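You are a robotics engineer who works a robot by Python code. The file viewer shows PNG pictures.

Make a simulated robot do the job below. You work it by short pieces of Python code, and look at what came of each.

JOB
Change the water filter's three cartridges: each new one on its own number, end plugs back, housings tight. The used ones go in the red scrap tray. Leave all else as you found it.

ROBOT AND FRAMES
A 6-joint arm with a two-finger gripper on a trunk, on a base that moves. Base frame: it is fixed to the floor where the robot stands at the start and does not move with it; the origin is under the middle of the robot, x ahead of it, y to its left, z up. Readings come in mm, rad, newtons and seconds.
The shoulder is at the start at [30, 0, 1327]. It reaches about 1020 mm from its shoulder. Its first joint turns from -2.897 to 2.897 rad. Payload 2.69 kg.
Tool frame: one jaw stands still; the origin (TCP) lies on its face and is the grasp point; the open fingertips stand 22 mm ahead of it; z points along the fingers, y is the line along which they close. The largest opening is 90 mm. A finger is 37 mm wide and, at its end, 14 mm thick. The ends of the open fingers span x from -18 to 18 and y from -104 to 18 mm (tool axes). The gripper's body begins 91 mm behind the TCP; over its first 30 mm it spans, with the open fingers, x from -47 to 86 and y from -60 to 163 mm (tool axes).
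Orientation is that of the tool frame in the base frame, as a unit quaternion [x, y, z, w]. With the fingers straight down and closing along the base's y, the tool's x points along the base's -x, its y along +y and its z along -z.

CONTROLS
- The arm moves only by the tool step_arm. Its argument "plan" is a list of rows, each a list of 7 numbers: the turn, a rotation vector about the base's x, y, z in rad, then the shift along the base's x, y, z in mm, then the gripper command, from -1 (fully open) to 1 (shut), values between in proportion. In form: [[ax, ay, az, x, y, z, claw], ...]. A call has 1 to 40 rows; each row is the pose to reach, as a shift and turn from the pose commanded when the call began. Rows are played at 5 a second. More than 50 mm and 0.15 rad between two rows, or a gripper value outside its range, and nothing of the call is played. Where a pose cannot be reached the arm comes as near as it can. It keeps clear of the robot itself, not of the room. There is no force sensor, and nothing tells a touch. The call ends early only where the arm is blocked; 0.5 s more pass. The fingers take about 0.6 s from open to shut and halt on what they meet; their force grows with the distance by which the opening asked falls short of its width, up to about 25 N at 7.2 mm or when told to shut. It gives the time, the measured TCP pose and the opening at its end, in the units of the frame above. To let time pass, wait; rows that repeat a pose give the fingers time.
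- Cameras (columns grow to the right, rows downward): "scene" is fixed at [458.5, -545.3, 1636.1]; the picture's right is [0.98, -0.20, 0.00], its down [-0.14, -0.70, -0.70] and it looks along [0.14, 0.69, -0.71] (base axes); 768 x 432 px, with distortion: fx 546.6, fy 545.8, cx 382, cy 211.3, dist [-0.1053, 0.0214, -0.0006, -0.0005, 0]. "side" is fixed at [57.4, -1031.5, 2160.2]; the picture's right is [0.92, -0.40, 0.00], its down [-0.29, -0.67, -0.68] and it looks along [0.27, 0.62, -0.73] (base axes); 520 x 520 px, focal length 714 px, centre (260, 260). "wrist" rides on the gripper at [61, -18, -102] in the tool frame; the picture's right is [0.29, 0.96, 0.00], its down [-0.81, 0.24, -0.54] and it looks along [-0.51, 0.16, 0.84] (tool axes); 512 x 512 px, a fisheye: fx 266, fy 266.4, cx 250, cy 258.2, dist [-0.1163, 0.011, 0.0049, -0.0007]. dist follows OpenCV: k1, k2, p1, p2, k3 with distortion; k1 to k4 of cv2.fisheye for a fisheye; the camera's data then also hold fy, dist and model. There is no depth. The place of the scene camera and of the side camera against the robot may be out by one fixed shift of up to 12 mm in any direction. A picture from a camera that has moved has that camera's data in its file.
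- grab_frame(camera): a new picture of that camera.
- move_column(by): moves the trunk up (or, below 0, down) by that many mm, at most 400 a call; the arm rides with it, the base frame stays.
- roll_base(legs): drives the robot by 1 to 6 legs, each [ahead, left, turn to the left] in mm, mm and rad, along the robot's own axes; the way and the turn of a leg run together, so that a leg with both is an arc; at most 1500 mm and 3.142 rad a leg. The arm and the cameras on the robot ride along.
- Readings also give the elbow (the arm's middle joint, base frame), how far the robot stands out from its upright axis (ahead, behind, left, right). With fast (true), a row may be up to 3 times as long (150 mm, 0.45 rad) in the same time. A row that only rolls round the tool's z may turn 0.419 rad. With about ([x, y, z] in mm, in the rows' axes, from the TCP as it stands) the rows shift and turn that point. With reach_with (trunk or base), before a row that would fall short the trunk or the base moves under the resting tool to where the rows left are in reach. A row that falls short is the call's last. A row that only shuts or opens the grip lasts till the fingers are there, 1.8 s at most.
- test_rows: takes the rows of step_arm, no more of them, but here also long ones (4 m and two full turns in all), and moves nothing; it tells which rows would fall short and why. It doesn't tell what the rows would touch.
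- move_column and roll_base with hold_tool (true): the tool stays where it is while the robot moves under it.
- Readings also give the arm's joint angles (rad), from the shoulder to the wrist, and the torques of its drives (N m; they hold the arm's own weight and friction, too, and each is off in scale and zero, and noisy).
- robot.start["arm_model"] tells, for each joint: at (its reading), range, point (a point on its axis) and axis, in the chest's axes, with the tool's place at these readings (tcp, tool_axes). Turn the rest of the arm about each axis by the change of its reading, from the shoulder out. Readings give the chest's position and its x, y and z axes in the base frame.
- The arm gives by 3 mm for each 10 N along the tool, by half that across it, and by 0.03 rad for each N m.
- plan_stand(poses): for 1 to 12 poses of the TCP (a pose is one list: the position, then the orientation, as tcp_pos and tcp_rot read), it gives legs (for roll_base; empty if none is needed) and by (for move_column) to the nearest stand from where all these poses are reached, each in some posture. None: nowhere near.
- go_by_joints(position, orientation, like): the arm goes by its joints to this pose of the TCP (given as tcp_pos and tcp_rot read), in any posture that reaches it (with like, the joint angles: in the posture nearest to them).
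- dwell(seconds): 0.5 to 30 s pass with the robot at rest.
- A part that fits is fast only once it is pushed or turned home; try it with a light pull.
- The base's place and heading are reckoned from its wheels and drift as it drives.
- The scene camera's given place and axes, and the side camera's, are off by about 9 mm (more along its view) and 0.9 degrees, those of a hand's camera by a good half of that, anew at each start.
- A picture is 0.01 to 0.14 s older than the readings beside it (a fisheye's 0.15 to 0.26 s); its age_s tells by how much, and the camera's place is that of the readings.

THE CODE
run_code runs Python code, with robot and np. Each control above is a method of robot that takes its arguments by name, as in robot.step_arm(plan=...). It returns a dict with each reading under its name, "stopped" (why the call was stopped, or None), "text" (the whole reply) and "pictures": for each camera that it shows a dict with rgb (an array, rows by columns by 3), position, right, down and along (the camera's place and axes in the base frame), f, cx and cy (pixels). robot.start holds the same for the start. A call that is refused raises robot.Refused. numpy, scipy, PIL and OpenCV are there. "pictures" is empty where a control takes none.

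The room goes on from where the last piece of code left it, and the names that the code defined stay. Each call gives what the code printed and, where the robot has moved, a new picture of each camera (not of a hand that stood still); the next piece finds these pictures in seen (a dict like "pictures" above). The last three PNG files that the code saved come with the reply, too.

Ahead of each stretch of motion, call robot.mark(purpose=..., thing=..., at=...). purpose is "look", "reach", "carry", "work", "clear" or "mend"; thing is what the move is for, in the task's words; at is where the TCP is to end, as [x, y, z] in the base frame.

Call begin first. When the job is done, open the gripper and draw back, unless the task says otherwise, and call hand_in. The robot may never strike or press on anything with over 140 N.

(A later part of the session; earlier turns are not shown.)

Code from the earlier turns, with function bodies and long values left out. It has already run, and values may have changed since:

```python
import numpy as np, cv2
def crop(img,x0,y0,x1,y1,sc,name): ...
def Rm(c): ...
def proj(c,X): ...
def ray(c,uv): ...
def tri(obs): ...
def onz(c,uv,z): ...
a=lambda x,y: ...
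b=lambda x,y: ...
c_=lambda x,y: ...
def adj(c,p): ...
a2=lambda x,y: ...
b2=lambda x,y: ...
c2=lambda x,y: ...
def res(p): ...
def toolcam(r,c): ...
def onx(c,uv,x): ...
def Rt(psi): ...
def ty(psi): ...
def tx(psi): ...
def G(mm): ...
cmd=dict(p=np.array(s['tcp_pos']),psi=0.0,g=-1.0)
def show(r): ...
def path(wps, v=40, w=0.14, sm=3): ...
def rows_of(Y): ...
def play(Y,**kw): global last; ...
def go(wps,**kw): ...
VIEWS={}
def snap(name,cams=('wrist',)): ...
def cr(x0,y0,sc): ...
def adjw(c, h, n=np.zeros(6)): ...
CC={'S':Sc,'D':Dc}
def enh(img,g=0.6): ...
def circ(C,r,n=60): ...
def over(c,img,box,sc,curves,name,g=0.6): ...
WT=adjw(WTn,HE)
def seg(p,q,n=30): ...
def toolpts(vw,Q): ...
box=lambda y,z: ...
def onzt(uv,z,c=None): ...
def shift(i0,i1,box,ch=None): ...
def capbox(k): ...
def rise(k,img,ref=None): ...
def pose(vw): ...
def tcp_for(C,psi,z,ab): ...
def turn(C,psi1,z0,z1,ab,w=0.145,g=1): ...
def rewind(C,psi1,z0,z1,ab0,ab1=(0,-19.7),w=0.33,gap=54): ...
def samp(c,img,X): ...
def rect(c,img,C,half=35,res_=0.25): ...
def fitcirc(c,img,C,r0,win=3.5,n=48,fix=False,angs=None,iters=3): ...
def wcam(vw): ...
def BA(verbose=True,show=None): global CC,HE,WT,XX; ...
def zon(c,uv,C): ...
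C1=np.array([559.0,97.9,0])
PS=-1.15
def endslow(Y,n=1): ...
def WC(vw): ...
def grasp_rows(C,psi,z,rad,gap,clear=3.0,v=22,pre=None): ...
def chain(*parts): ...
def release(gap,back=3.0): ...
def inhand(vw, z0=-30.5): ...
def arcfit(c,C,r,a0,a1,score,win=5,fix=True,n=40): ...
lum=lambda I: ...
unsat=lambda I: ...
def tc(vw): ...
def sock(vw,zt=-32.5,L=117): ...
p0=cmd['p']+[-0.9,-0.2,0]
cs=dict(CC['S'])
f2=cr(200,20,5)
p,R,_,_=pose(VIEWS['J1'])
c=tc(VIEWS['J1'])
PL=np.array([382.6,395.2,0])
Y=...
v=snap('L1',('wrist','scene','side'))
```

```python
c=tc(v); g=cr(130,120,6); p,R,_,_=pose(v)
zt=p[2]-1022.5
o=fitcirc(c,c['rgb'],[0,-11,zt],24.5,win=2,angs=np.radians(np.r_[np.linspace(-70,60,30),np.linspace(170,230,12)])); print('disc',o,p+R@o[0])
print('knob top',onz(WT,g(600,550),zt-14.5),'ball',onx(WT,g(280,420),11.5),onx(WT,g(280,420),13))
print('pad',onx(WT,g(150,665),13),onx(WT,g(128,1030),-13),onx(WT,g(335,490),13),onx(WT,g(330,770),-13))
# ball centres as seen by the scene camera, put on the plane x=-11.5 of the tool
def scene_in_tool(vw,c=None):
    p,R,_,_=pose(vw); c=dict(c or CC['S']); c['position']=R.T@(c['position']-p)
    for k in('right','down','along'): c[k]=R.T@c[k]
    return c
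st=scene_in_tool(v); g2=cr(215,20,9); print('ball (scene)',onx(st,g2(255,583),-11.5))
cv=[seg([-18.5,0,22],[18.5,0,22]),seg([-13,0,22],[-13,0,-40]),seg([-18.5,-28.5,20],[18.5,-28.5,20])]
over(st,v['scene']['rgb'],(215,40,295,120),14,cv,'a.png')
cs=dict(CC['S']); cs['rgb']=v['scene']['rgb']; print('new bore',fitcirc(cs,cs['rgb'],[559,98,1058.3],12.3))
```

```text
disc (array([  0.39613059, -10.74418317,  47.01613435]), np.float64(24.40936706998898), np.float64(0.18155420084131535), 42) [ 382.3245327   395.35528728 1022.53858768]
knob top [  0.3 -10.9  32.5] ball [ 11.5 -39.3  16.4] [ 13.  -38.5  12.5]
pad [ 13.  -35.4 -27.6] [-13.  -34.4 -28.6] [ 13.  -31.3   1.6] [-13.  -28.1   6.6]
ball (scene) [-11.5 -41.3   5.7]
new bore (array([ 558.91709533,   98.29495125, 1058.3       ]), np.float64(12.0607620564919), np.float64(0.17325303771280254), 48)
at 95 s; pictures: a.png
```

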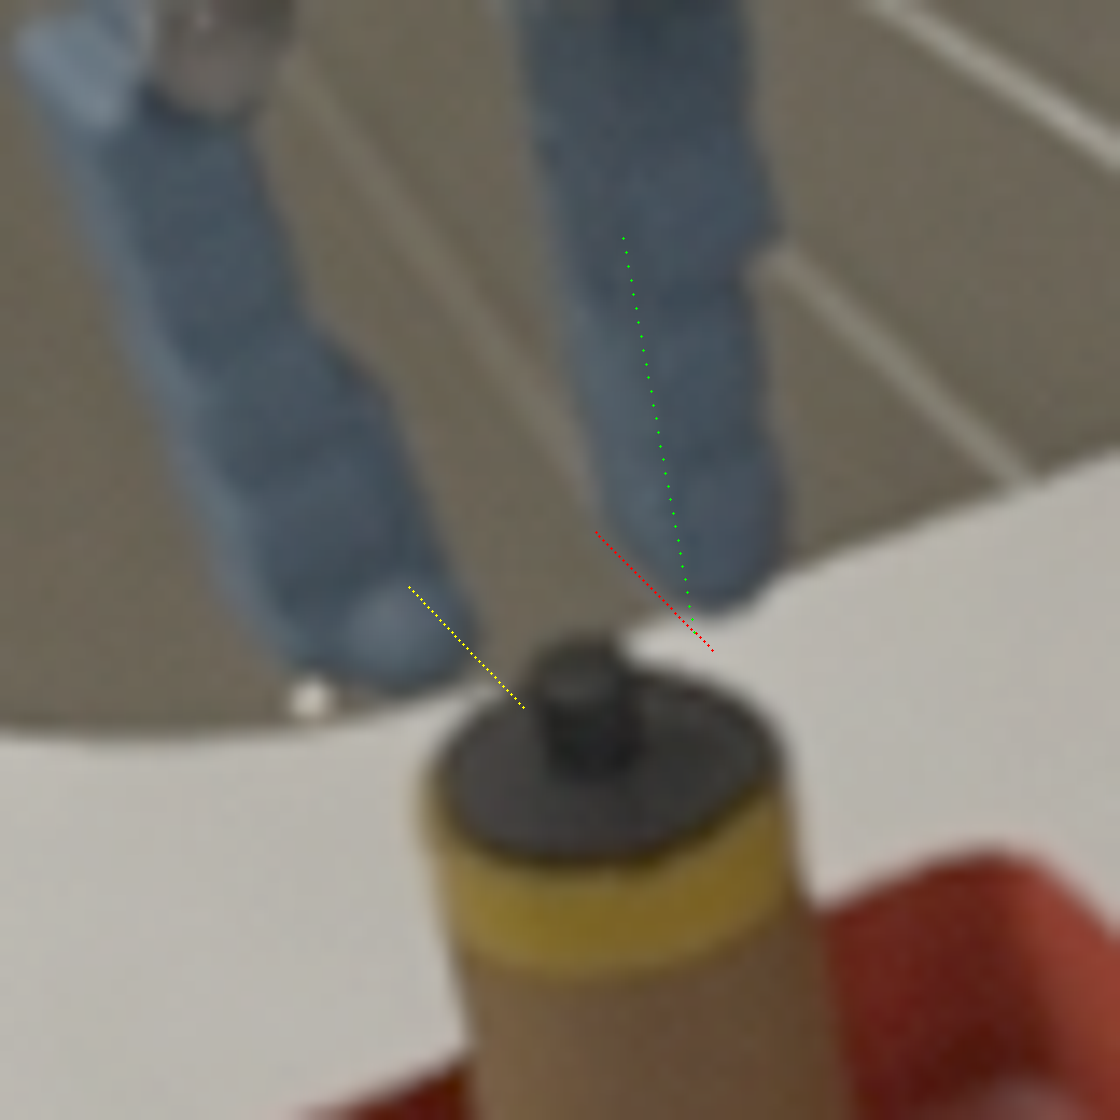

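```python
PL=np.array([382.4,395.3,0])
Y=path([(tcp_for(PL,PS,1050,(0,-9.5)),PS,G(26),12),(tcp_for(PL,PS,1042.5,(0,-8)),PS,G(24),4)],sm=2); Y=endslow(Y)
r=play(Y); v=snap('L2',('wrist','scene','side')); print(pose(v)[2:])
c=tc(v); p,R,_,_=pose(v)
crop(enh(v['wrist']['rgb'],.5),130,120,330,330,6,'a.png')
st=scene_in_tool(v); over(st,v['scene']['rgb'],(215,40,295,120),14,cv[:2],'b.png')
crop(enh(v['side']['rgb']),125,115,185,185,14,'c.png')
```

```text
t 96.0 stop None tcp [389.7, 399.3, 1045.5] err [-0.   0.7  3. ] rot err [ 0.001 -0.003 -0.003] gap 24.4
   q [-0.84, 0.773, 0.0, 1.841, -0.007, 0.522, 1.997] tau [-0.46, -20.72, -1.12, -5.46, -0.29, -0.18, -0.12]
(array([ 389.7,  399.3, 1045.5]), array([ 389.62017778,  399.68892525, 1045.96961593]))
at 96 s; pictures: scene, wrist, side, a.png, b.png, c.png
```

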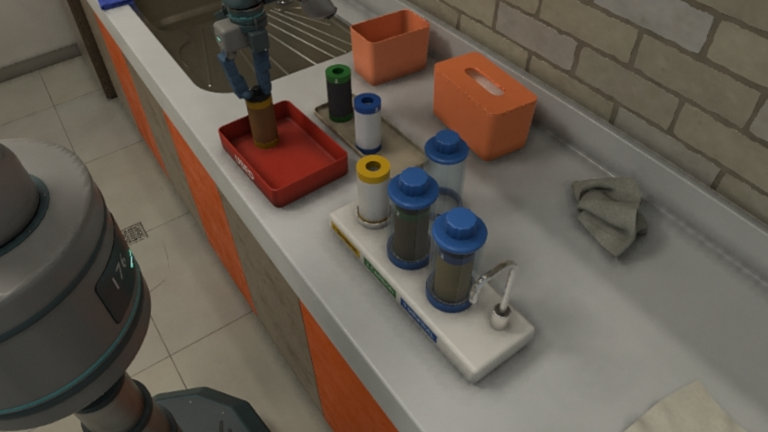

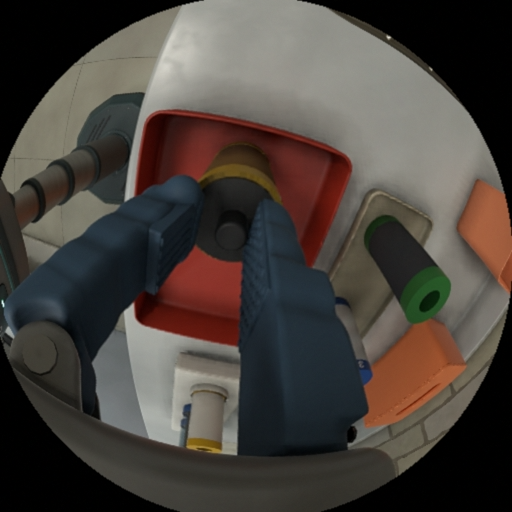

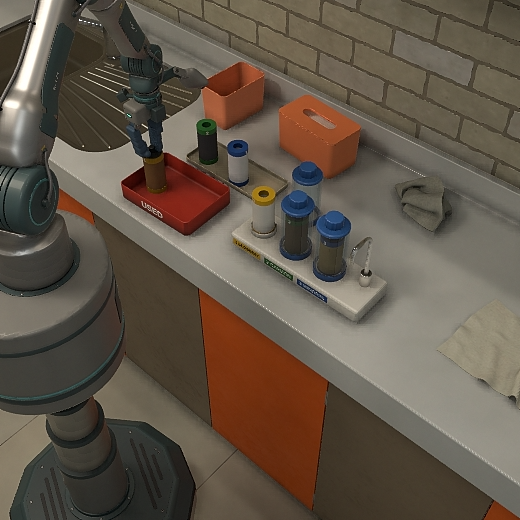

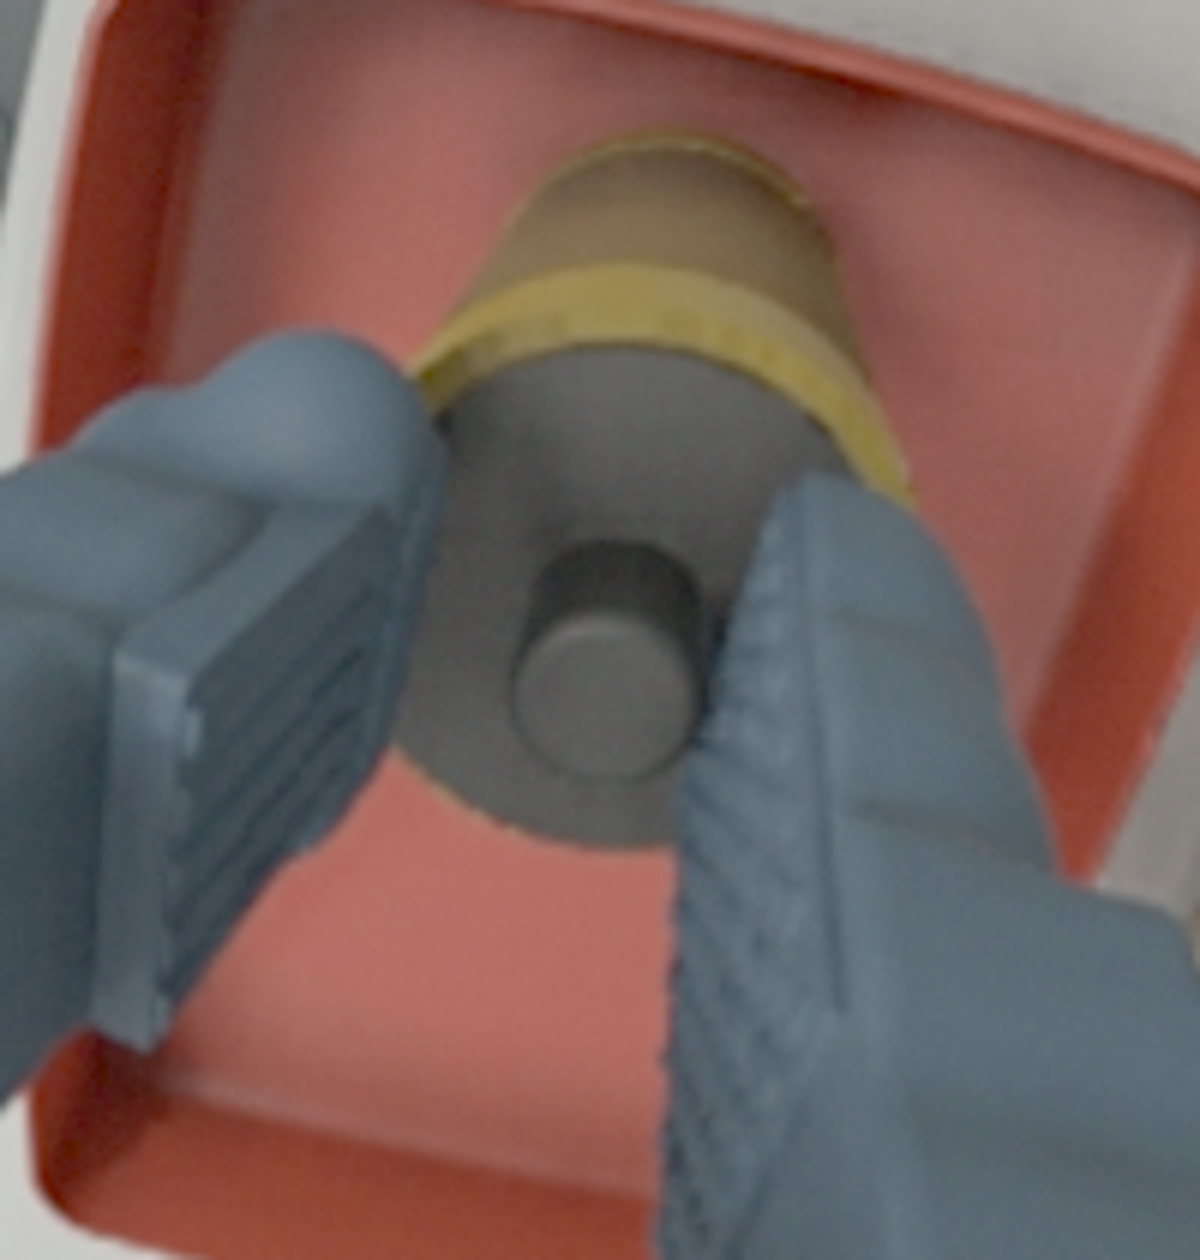

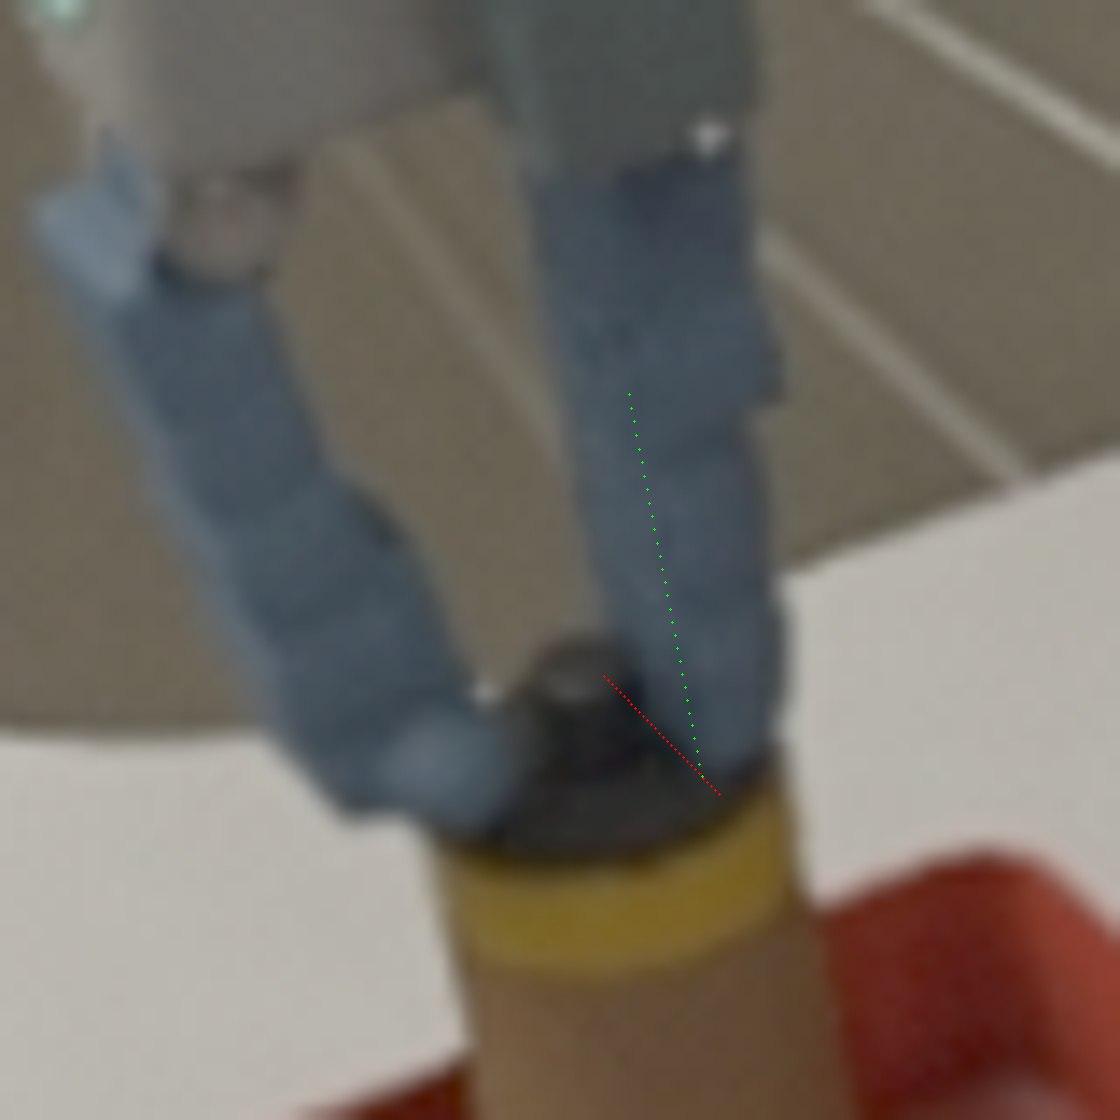

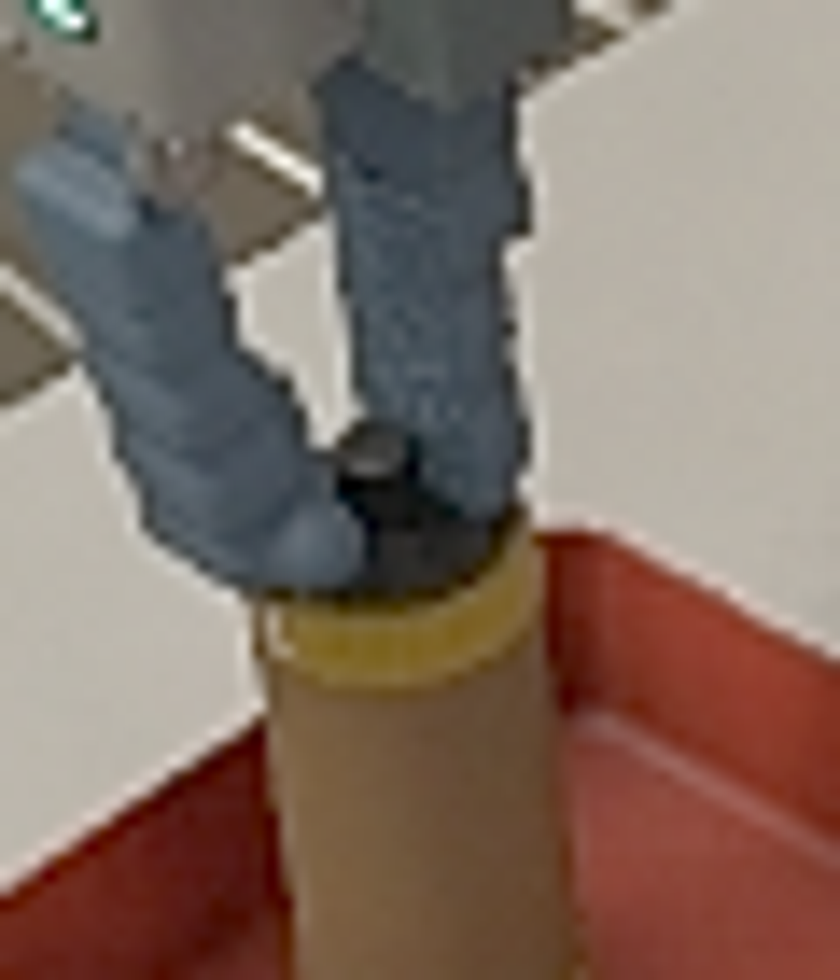

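```python
ZP=1045.8
e=tcp_for(PL,PS,ZP,(0,-7.3))
robot.mark(purpose='reach',thing='end plug 1',at=list(e))
r=play([np.r_[e,PS,G(20)],np.r_[e,PS,1]])
robot.mark(purpose='carry',thing='end plug 1',at=list(tcp_for(C1,PS,ZP+39,(0,-7.3))))
r=play(endslow(np.array([np.r_[e+[0,0,dz],PS,1] for dz in(3,8,12)])))
v=snap('L3',('wrist','scene','side')); print(pose(v)[2:])
crop(enh(v['wrist']['rgb'],.5),130,120,330,330,6,'a.png')
crop(enh(v['scene']['rgb']),215,40,305,160,10,'b.png')
```

```text
t 96.7 stop None tcp [389.3, 399.6, 1046.9] err [0.2 1.3 1.1] rot err [ 0.001 -0.003 -0.003] gap 13.6
   q [-0.84, 0.768, 0.0, 1.847, -0.007, 0.522, 1.997] tau [0.31, -22.76, -1.07, -4.21, -0.15, 0.19, -0.15]
t 97.7 stop None tcp [390.0, 397.3, 1058.9] err [ 0.9 -1.   1.1] rot err [-0.001 -0.002 -0.003] gap 13.6
   q [-0.84, 0.744, 0.0, 1.852, -0.007, 0.543, 1.997] tau [-0.42, -23.37, -0.69, -7.14, -0.12, 0.07, -0.17]
(array([ 390. ,  397.3, 1058.9]), array([ 387.99473528,  397.34083357, 1058.48826249]))
at 98 s; pictures: scene, wrist, side, a.png, b.png
```

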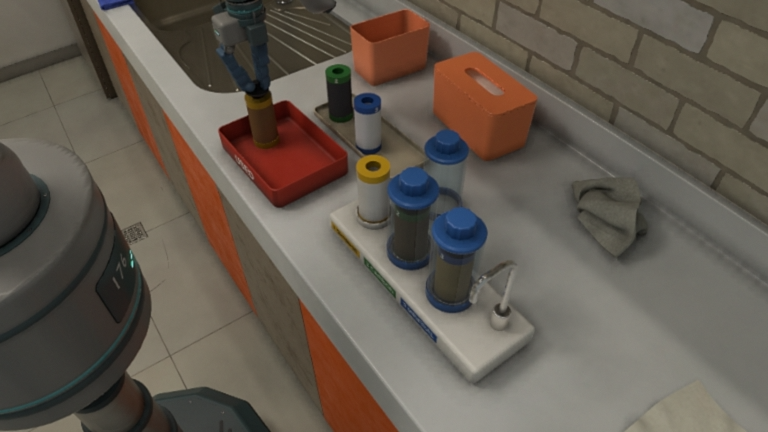

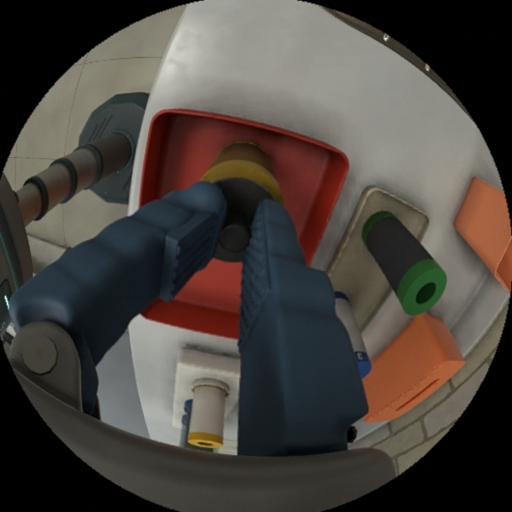

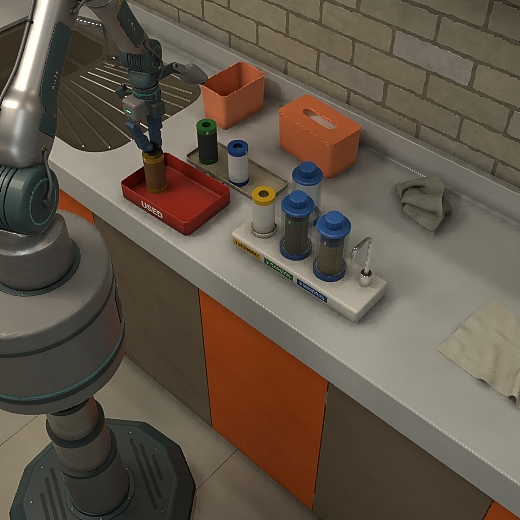

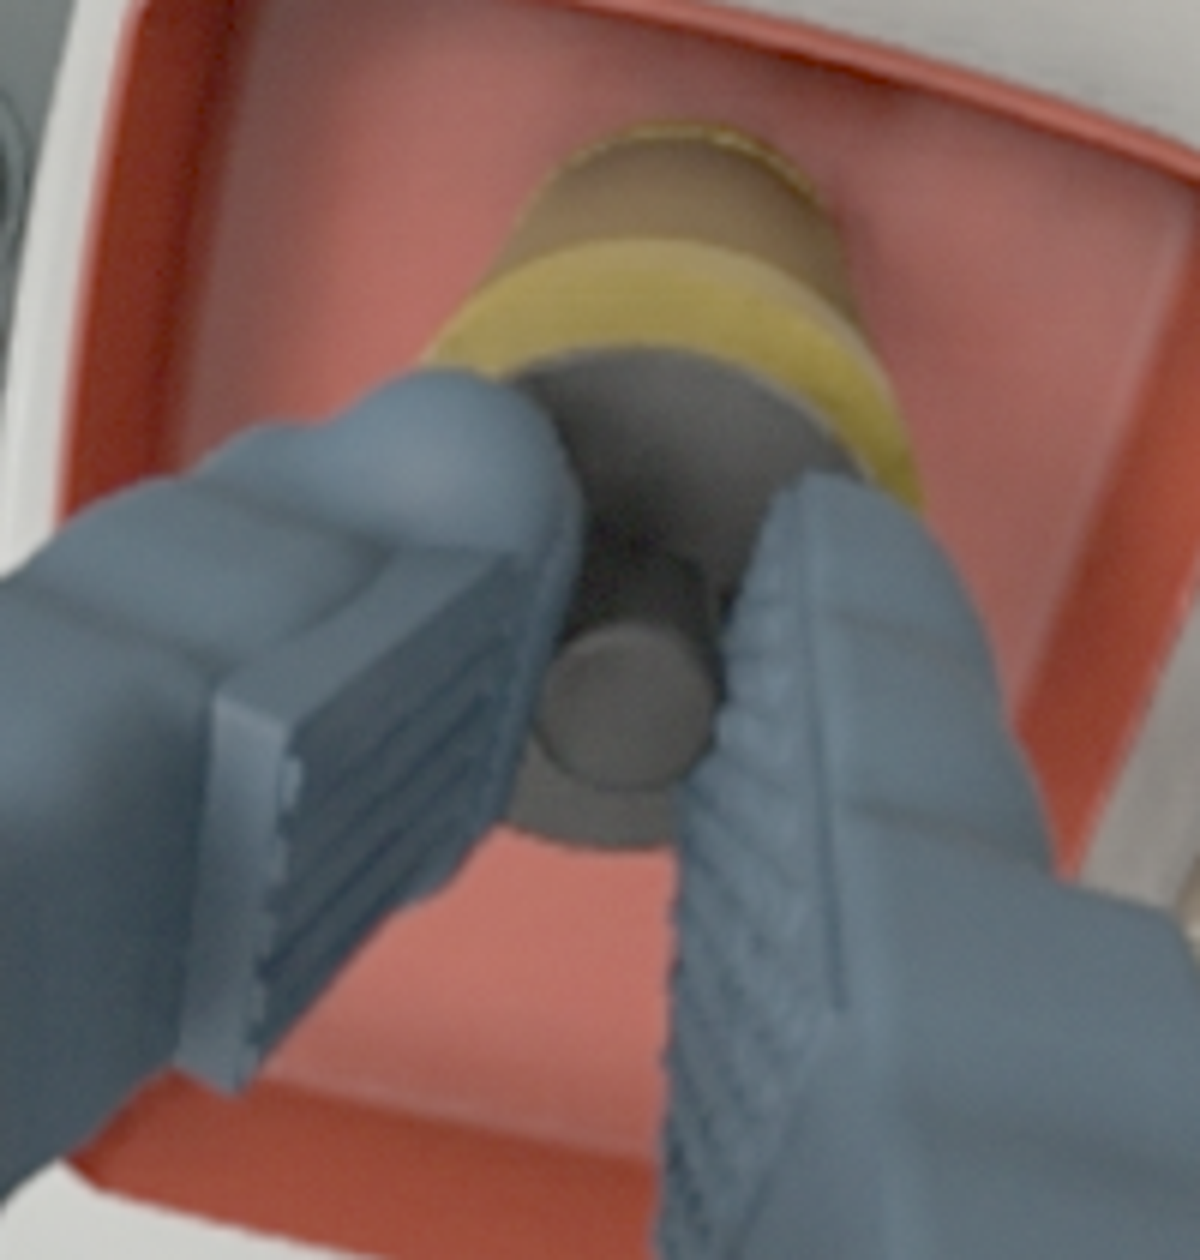

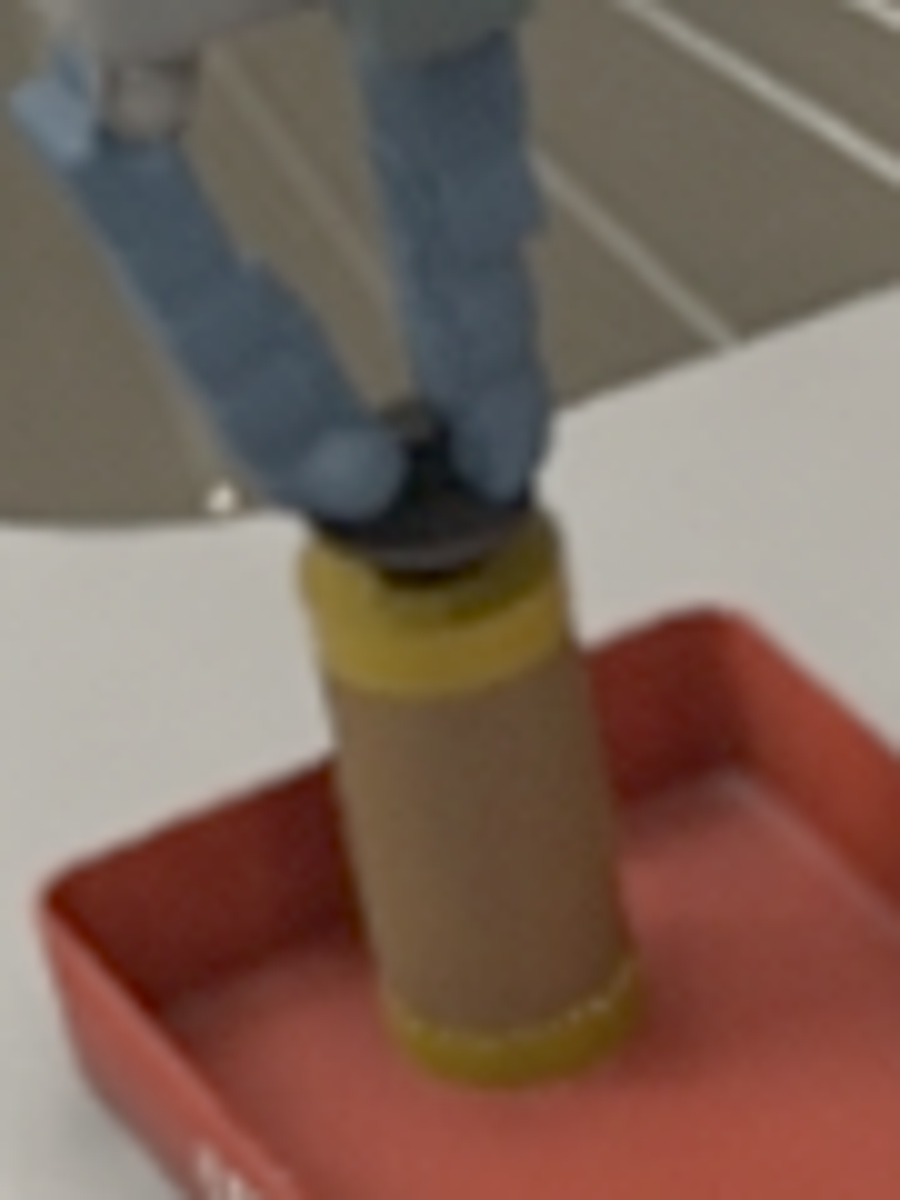

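```python
ABp=(0,-7.0)
wp=[(cmd['p']+[0,0,45],PS,1,20),(tcp_for(PL+[40,-68,0],PS,1132,ABp),PS,1,40),(tcp_for(C1,PS,1138,ABp),PS,1,44),(tcp_for(C1,PS,1118,ABp),PS,1,12)]
Y=endslow(path(wp)); r=play(Y)
v=snap('L4',('wrist','scene','side')); print(pose(v)[2:])
crop(enh(v['wrist']['rgb'],.5),130,120,330,330,6,'a.png')
crop(enh(v['scene']['rgb']),340,100,410,190,14,'b.png')
crop(enh(v['side']['rgb']),235,150,295,220,14,'c.png')
```

```text
t 101.0 stop None tcp [565.0, 100.5, 1119.1] err [-0.4 -0.3  1.1] rot err [-0.001 -0.002 -0.003] gap 13.6
   q [-0.187, 0.644, 0.0, 1.824, -0.003, 0.67, 1.34] tau [0.2, -24.54, -0.83, -6.03, -0.03, -0.13, -0.09]
(array([ 565. ,  100.5, 1119.1]), array([ 564.6989311 ,  100.84207765, 1120.12999733]))
at 101 s; pictures: scene, wrist, side, a.png, b.png, c.png
```

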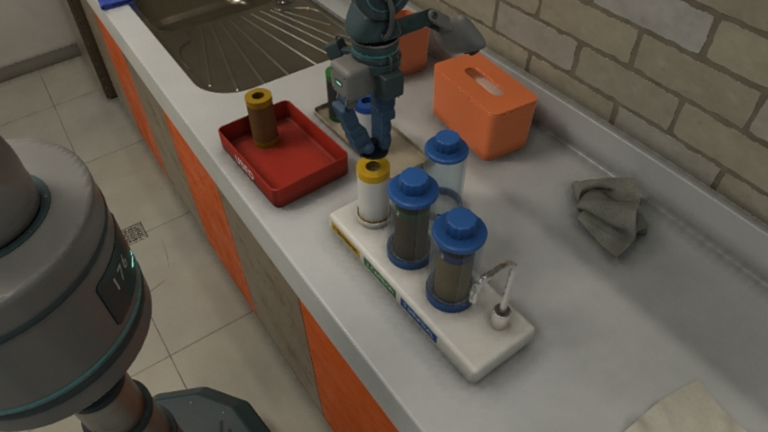

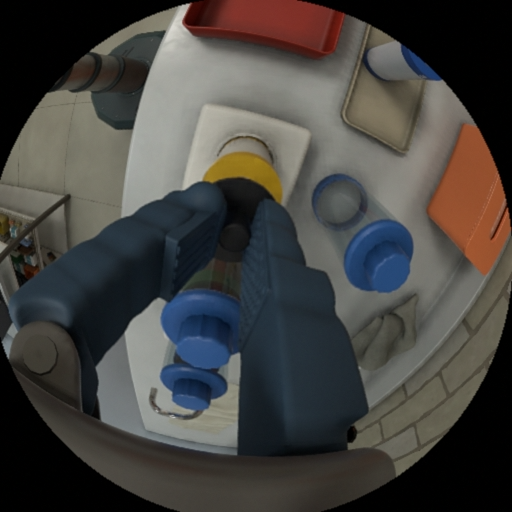

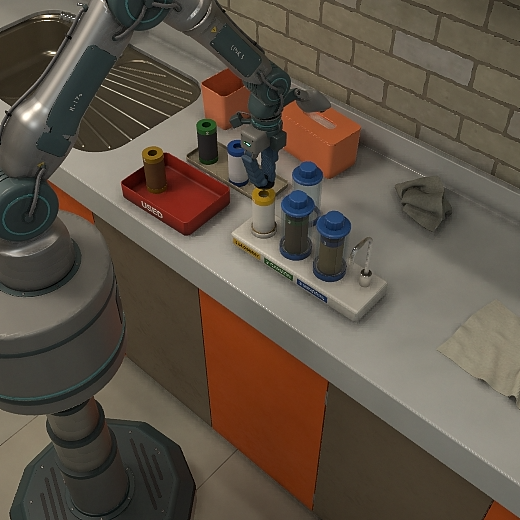

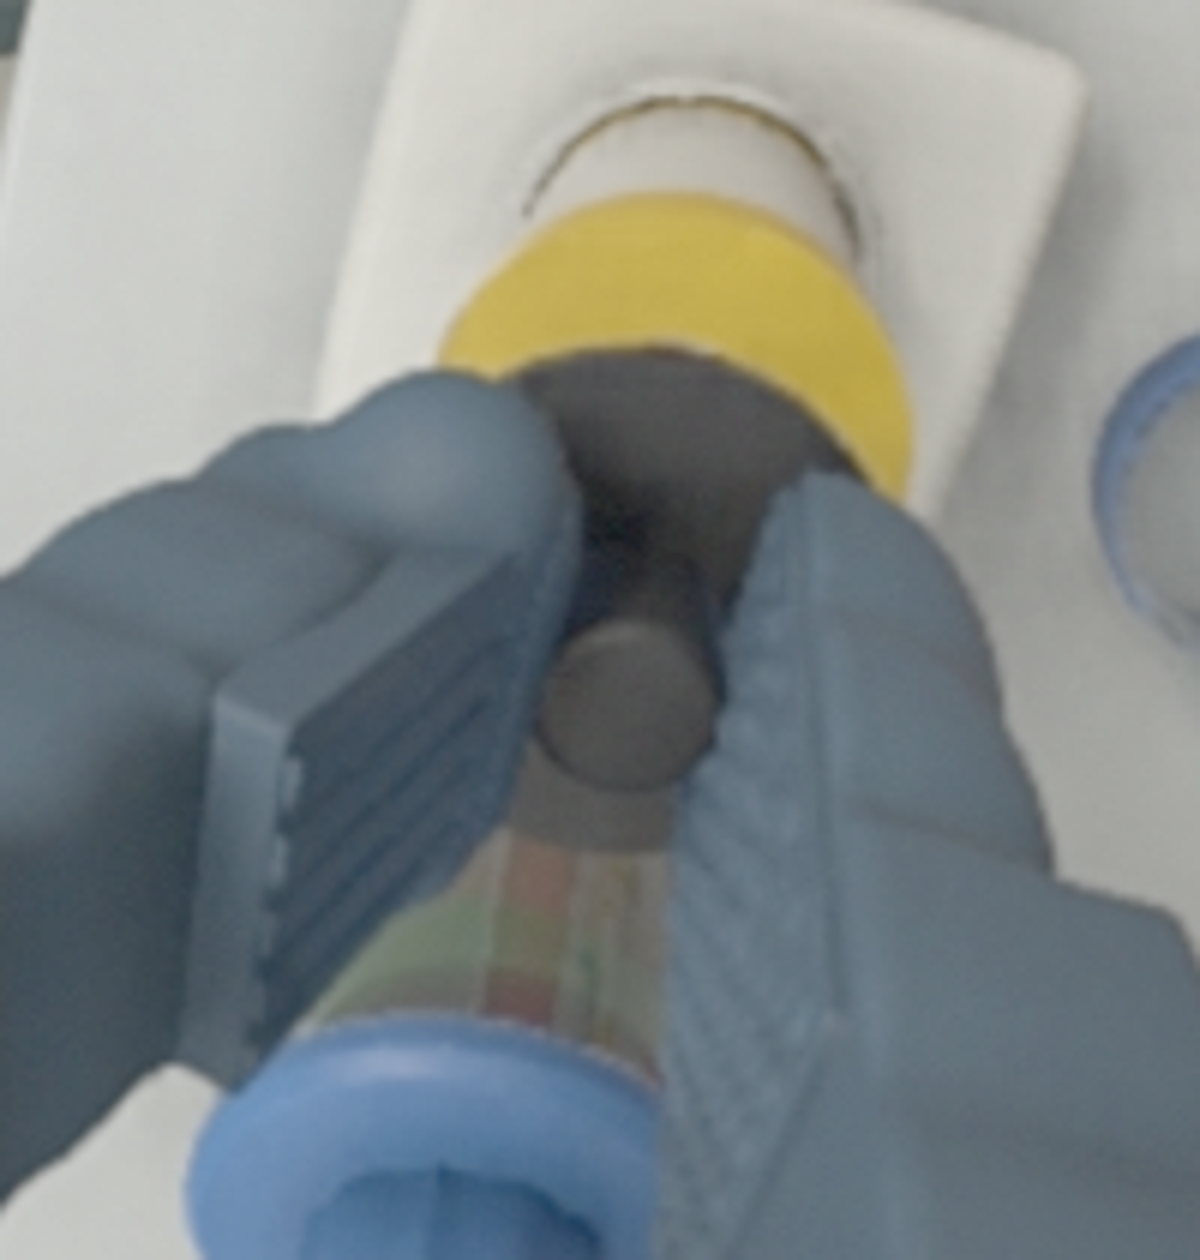

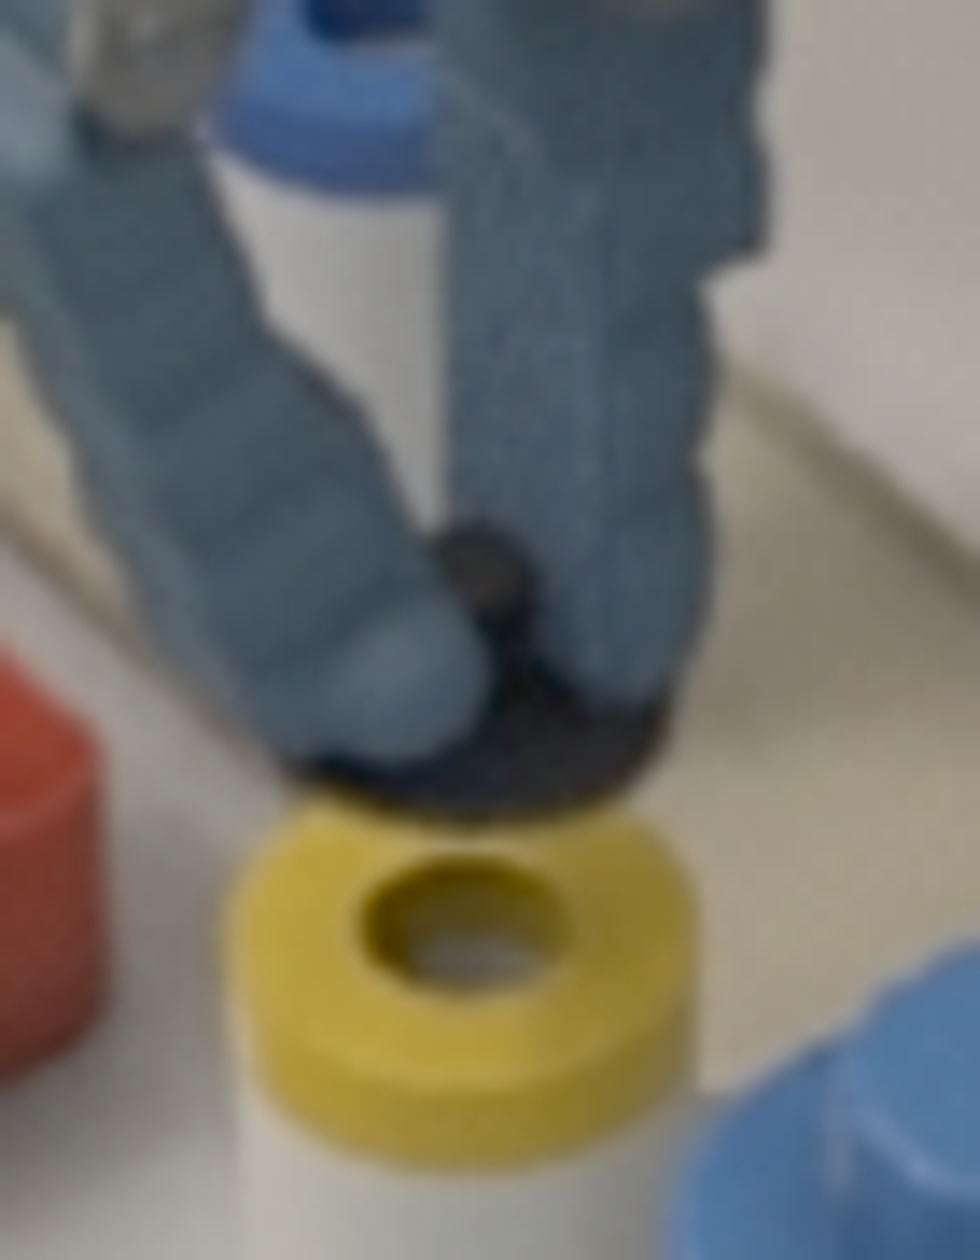

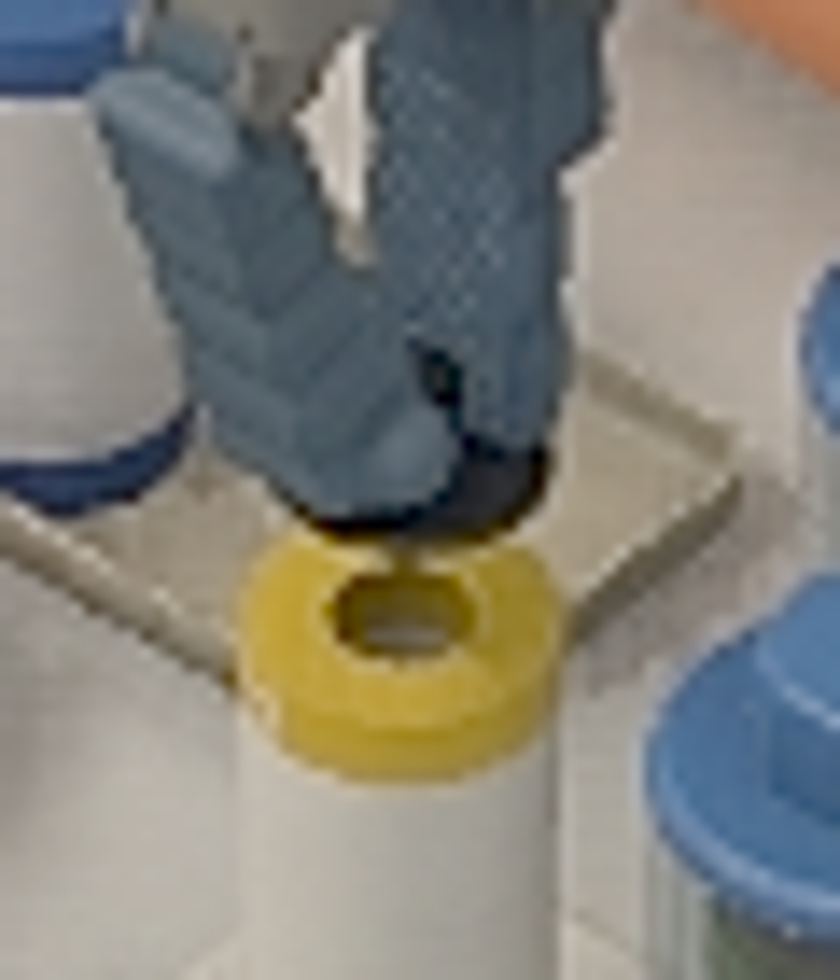

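```python
def plugalign(vw,ztop=1058.8,score=unsat):
    c=tc(vw); p,R,_,_=pose(vw)
    d1=arcfit(c,[0,-7,24.5],24.5,-15,50,lum,win=3); d2=arcfit(c,[0,-7,23.3],24.5,188,212,lambda I:I[...,0],win=3)
    t=arcfit(c,[0,-7,p[2]-ztop+5],27.2,-55,90,score,win=5)
    return d1,d2,t,p,R
d1,d2,t,p,R=plugalign(v); print(d1,d2,t,p+R@t[0])
g=cr(130,120,6); print('knob top',onz(WT,g(628,705),9.5),'L2:',onz(WT,g(603,697),8.7))
c=tc(v)
for zz in(0,14): print(zz,arcfit(c,[0,-7,p[2]-1058.8+zz],27.2,-55,-20,unsat,win=5),arcfit(c,[0,-7,p[2]-1058.8+zz],27.2,-55,95,unsat,win=5))
cv=[circ([d1[0][0],d1[0][1],23.3],24.5),circ([t[0][0],t[0][1],p[2]-1058.8],27),circ([t[0][0],t[0][1],p[2]-1058.8+14],27),circ([t[0][0],t[0][1],p[2]-1058.8],12.5)]
over(c,c['rgb'],(190,130,300,280),9,cv,'a.png',.5)
cs=dict(CC['S']); cs['rgb']=v['scene']['rgb']; print('bore (scene)',fitcirc(cs,cs['rgb'],[559,98,1058.3],12.3)); print('disc (scene)',arcfit(cs,[559,98,p[2]-26.5],24.5,190,370,lum))
```

```text
(array([-1.36, -7.82, 24.5 ]), np.float64(24.5), 0.09) (array([-1.61, -7.04, 23.3 ]), np.float64(24.5), 0.15) (array([ 2.36, -6.59, 65.81]), np.float64(27.2), 0.34) [ 557.94380394  100.03538569 1053.7981195 ]
knob top [-2.1 -6.2  9.5] L2: [-1.5 -8.3  8.7]
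0 (array([ 4.11, -5.15, 60.81]), np.float64(27.2), 0.06) (array([ 2.84, -7.26, 60.81]), np.float64(27.2), 0.42)
14 (array([ 1.44, -5.67, 74.81]), np.float64(27.2), 0.05) (array([ 1.  , -6.28, 74.81]), np.float64(27.2), 0.24)
bore (scene) (array([ 558.7669134 ,   98.21973949, 1058.3       ]), np.float64(11.969348638734937), np.float64(0.20389144693142391), 48)
disc (scene) (array([ 559.98,   97.81, 1093.11]), np.float64(24.5), 0.42)
at 101 s; pictures: a.png
```

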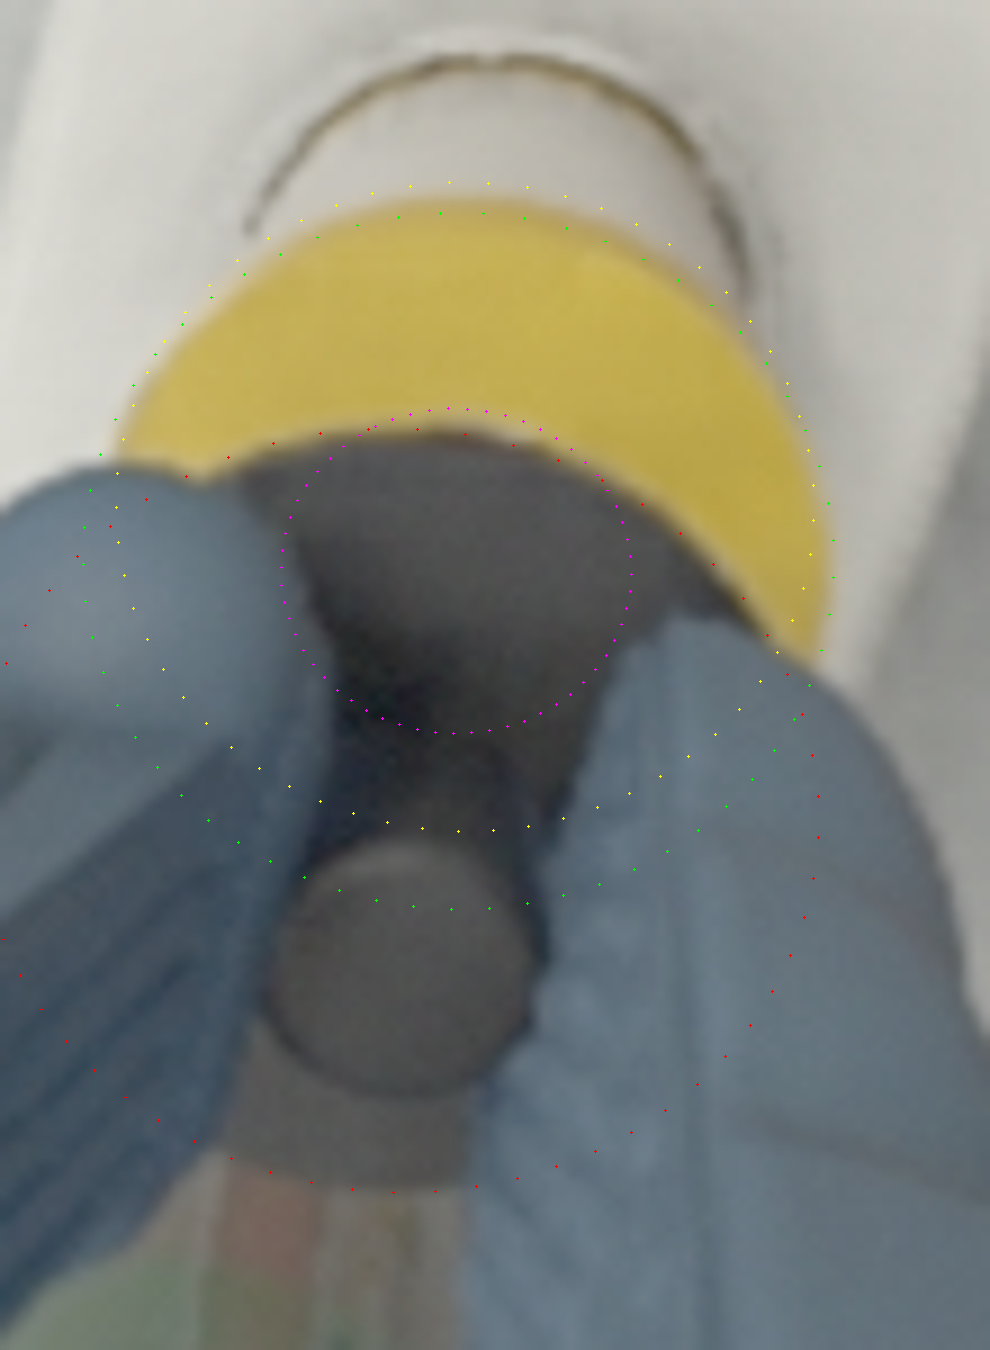

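```python
p0=cmd['p']+[-0.6,2.0,0]
Y=np.array([np.r_[p0[:2],z,PS,1] for z in(1113,1106,1099,1093,1088,1084.5,1084)])
r=play(Y); v=snap('L5',('wrist','scene','side')); print(pose(v)[2:])
crop(enh(v['wrist']['rgb'],.5),130,120,330,330,5,'a.png')
crop(enh(v['scene']['rgb']),340,110,410,200,12,'b.png')
```

```text
t 102.5 stop None tcp [564.8, 101.2, 1085.5] err [ 0.  -1.6  1.5] rot err [-0.    -0.004 -0.003] gap 13.6
   q [-0.188, 0.703, 0.0, 1.827, -0.003, 0.604, 1.344] tau [0.06, -22.67, -1.34, -6.73, -0.16, -0.1, -0.1]
(array([ 564.8,  101.2, 1085.5]), array([ 564.91964423,  102.48090571, 1086.86089765]))
at 102 s; pictures: scene, wrist, side, a.png, b.png
```

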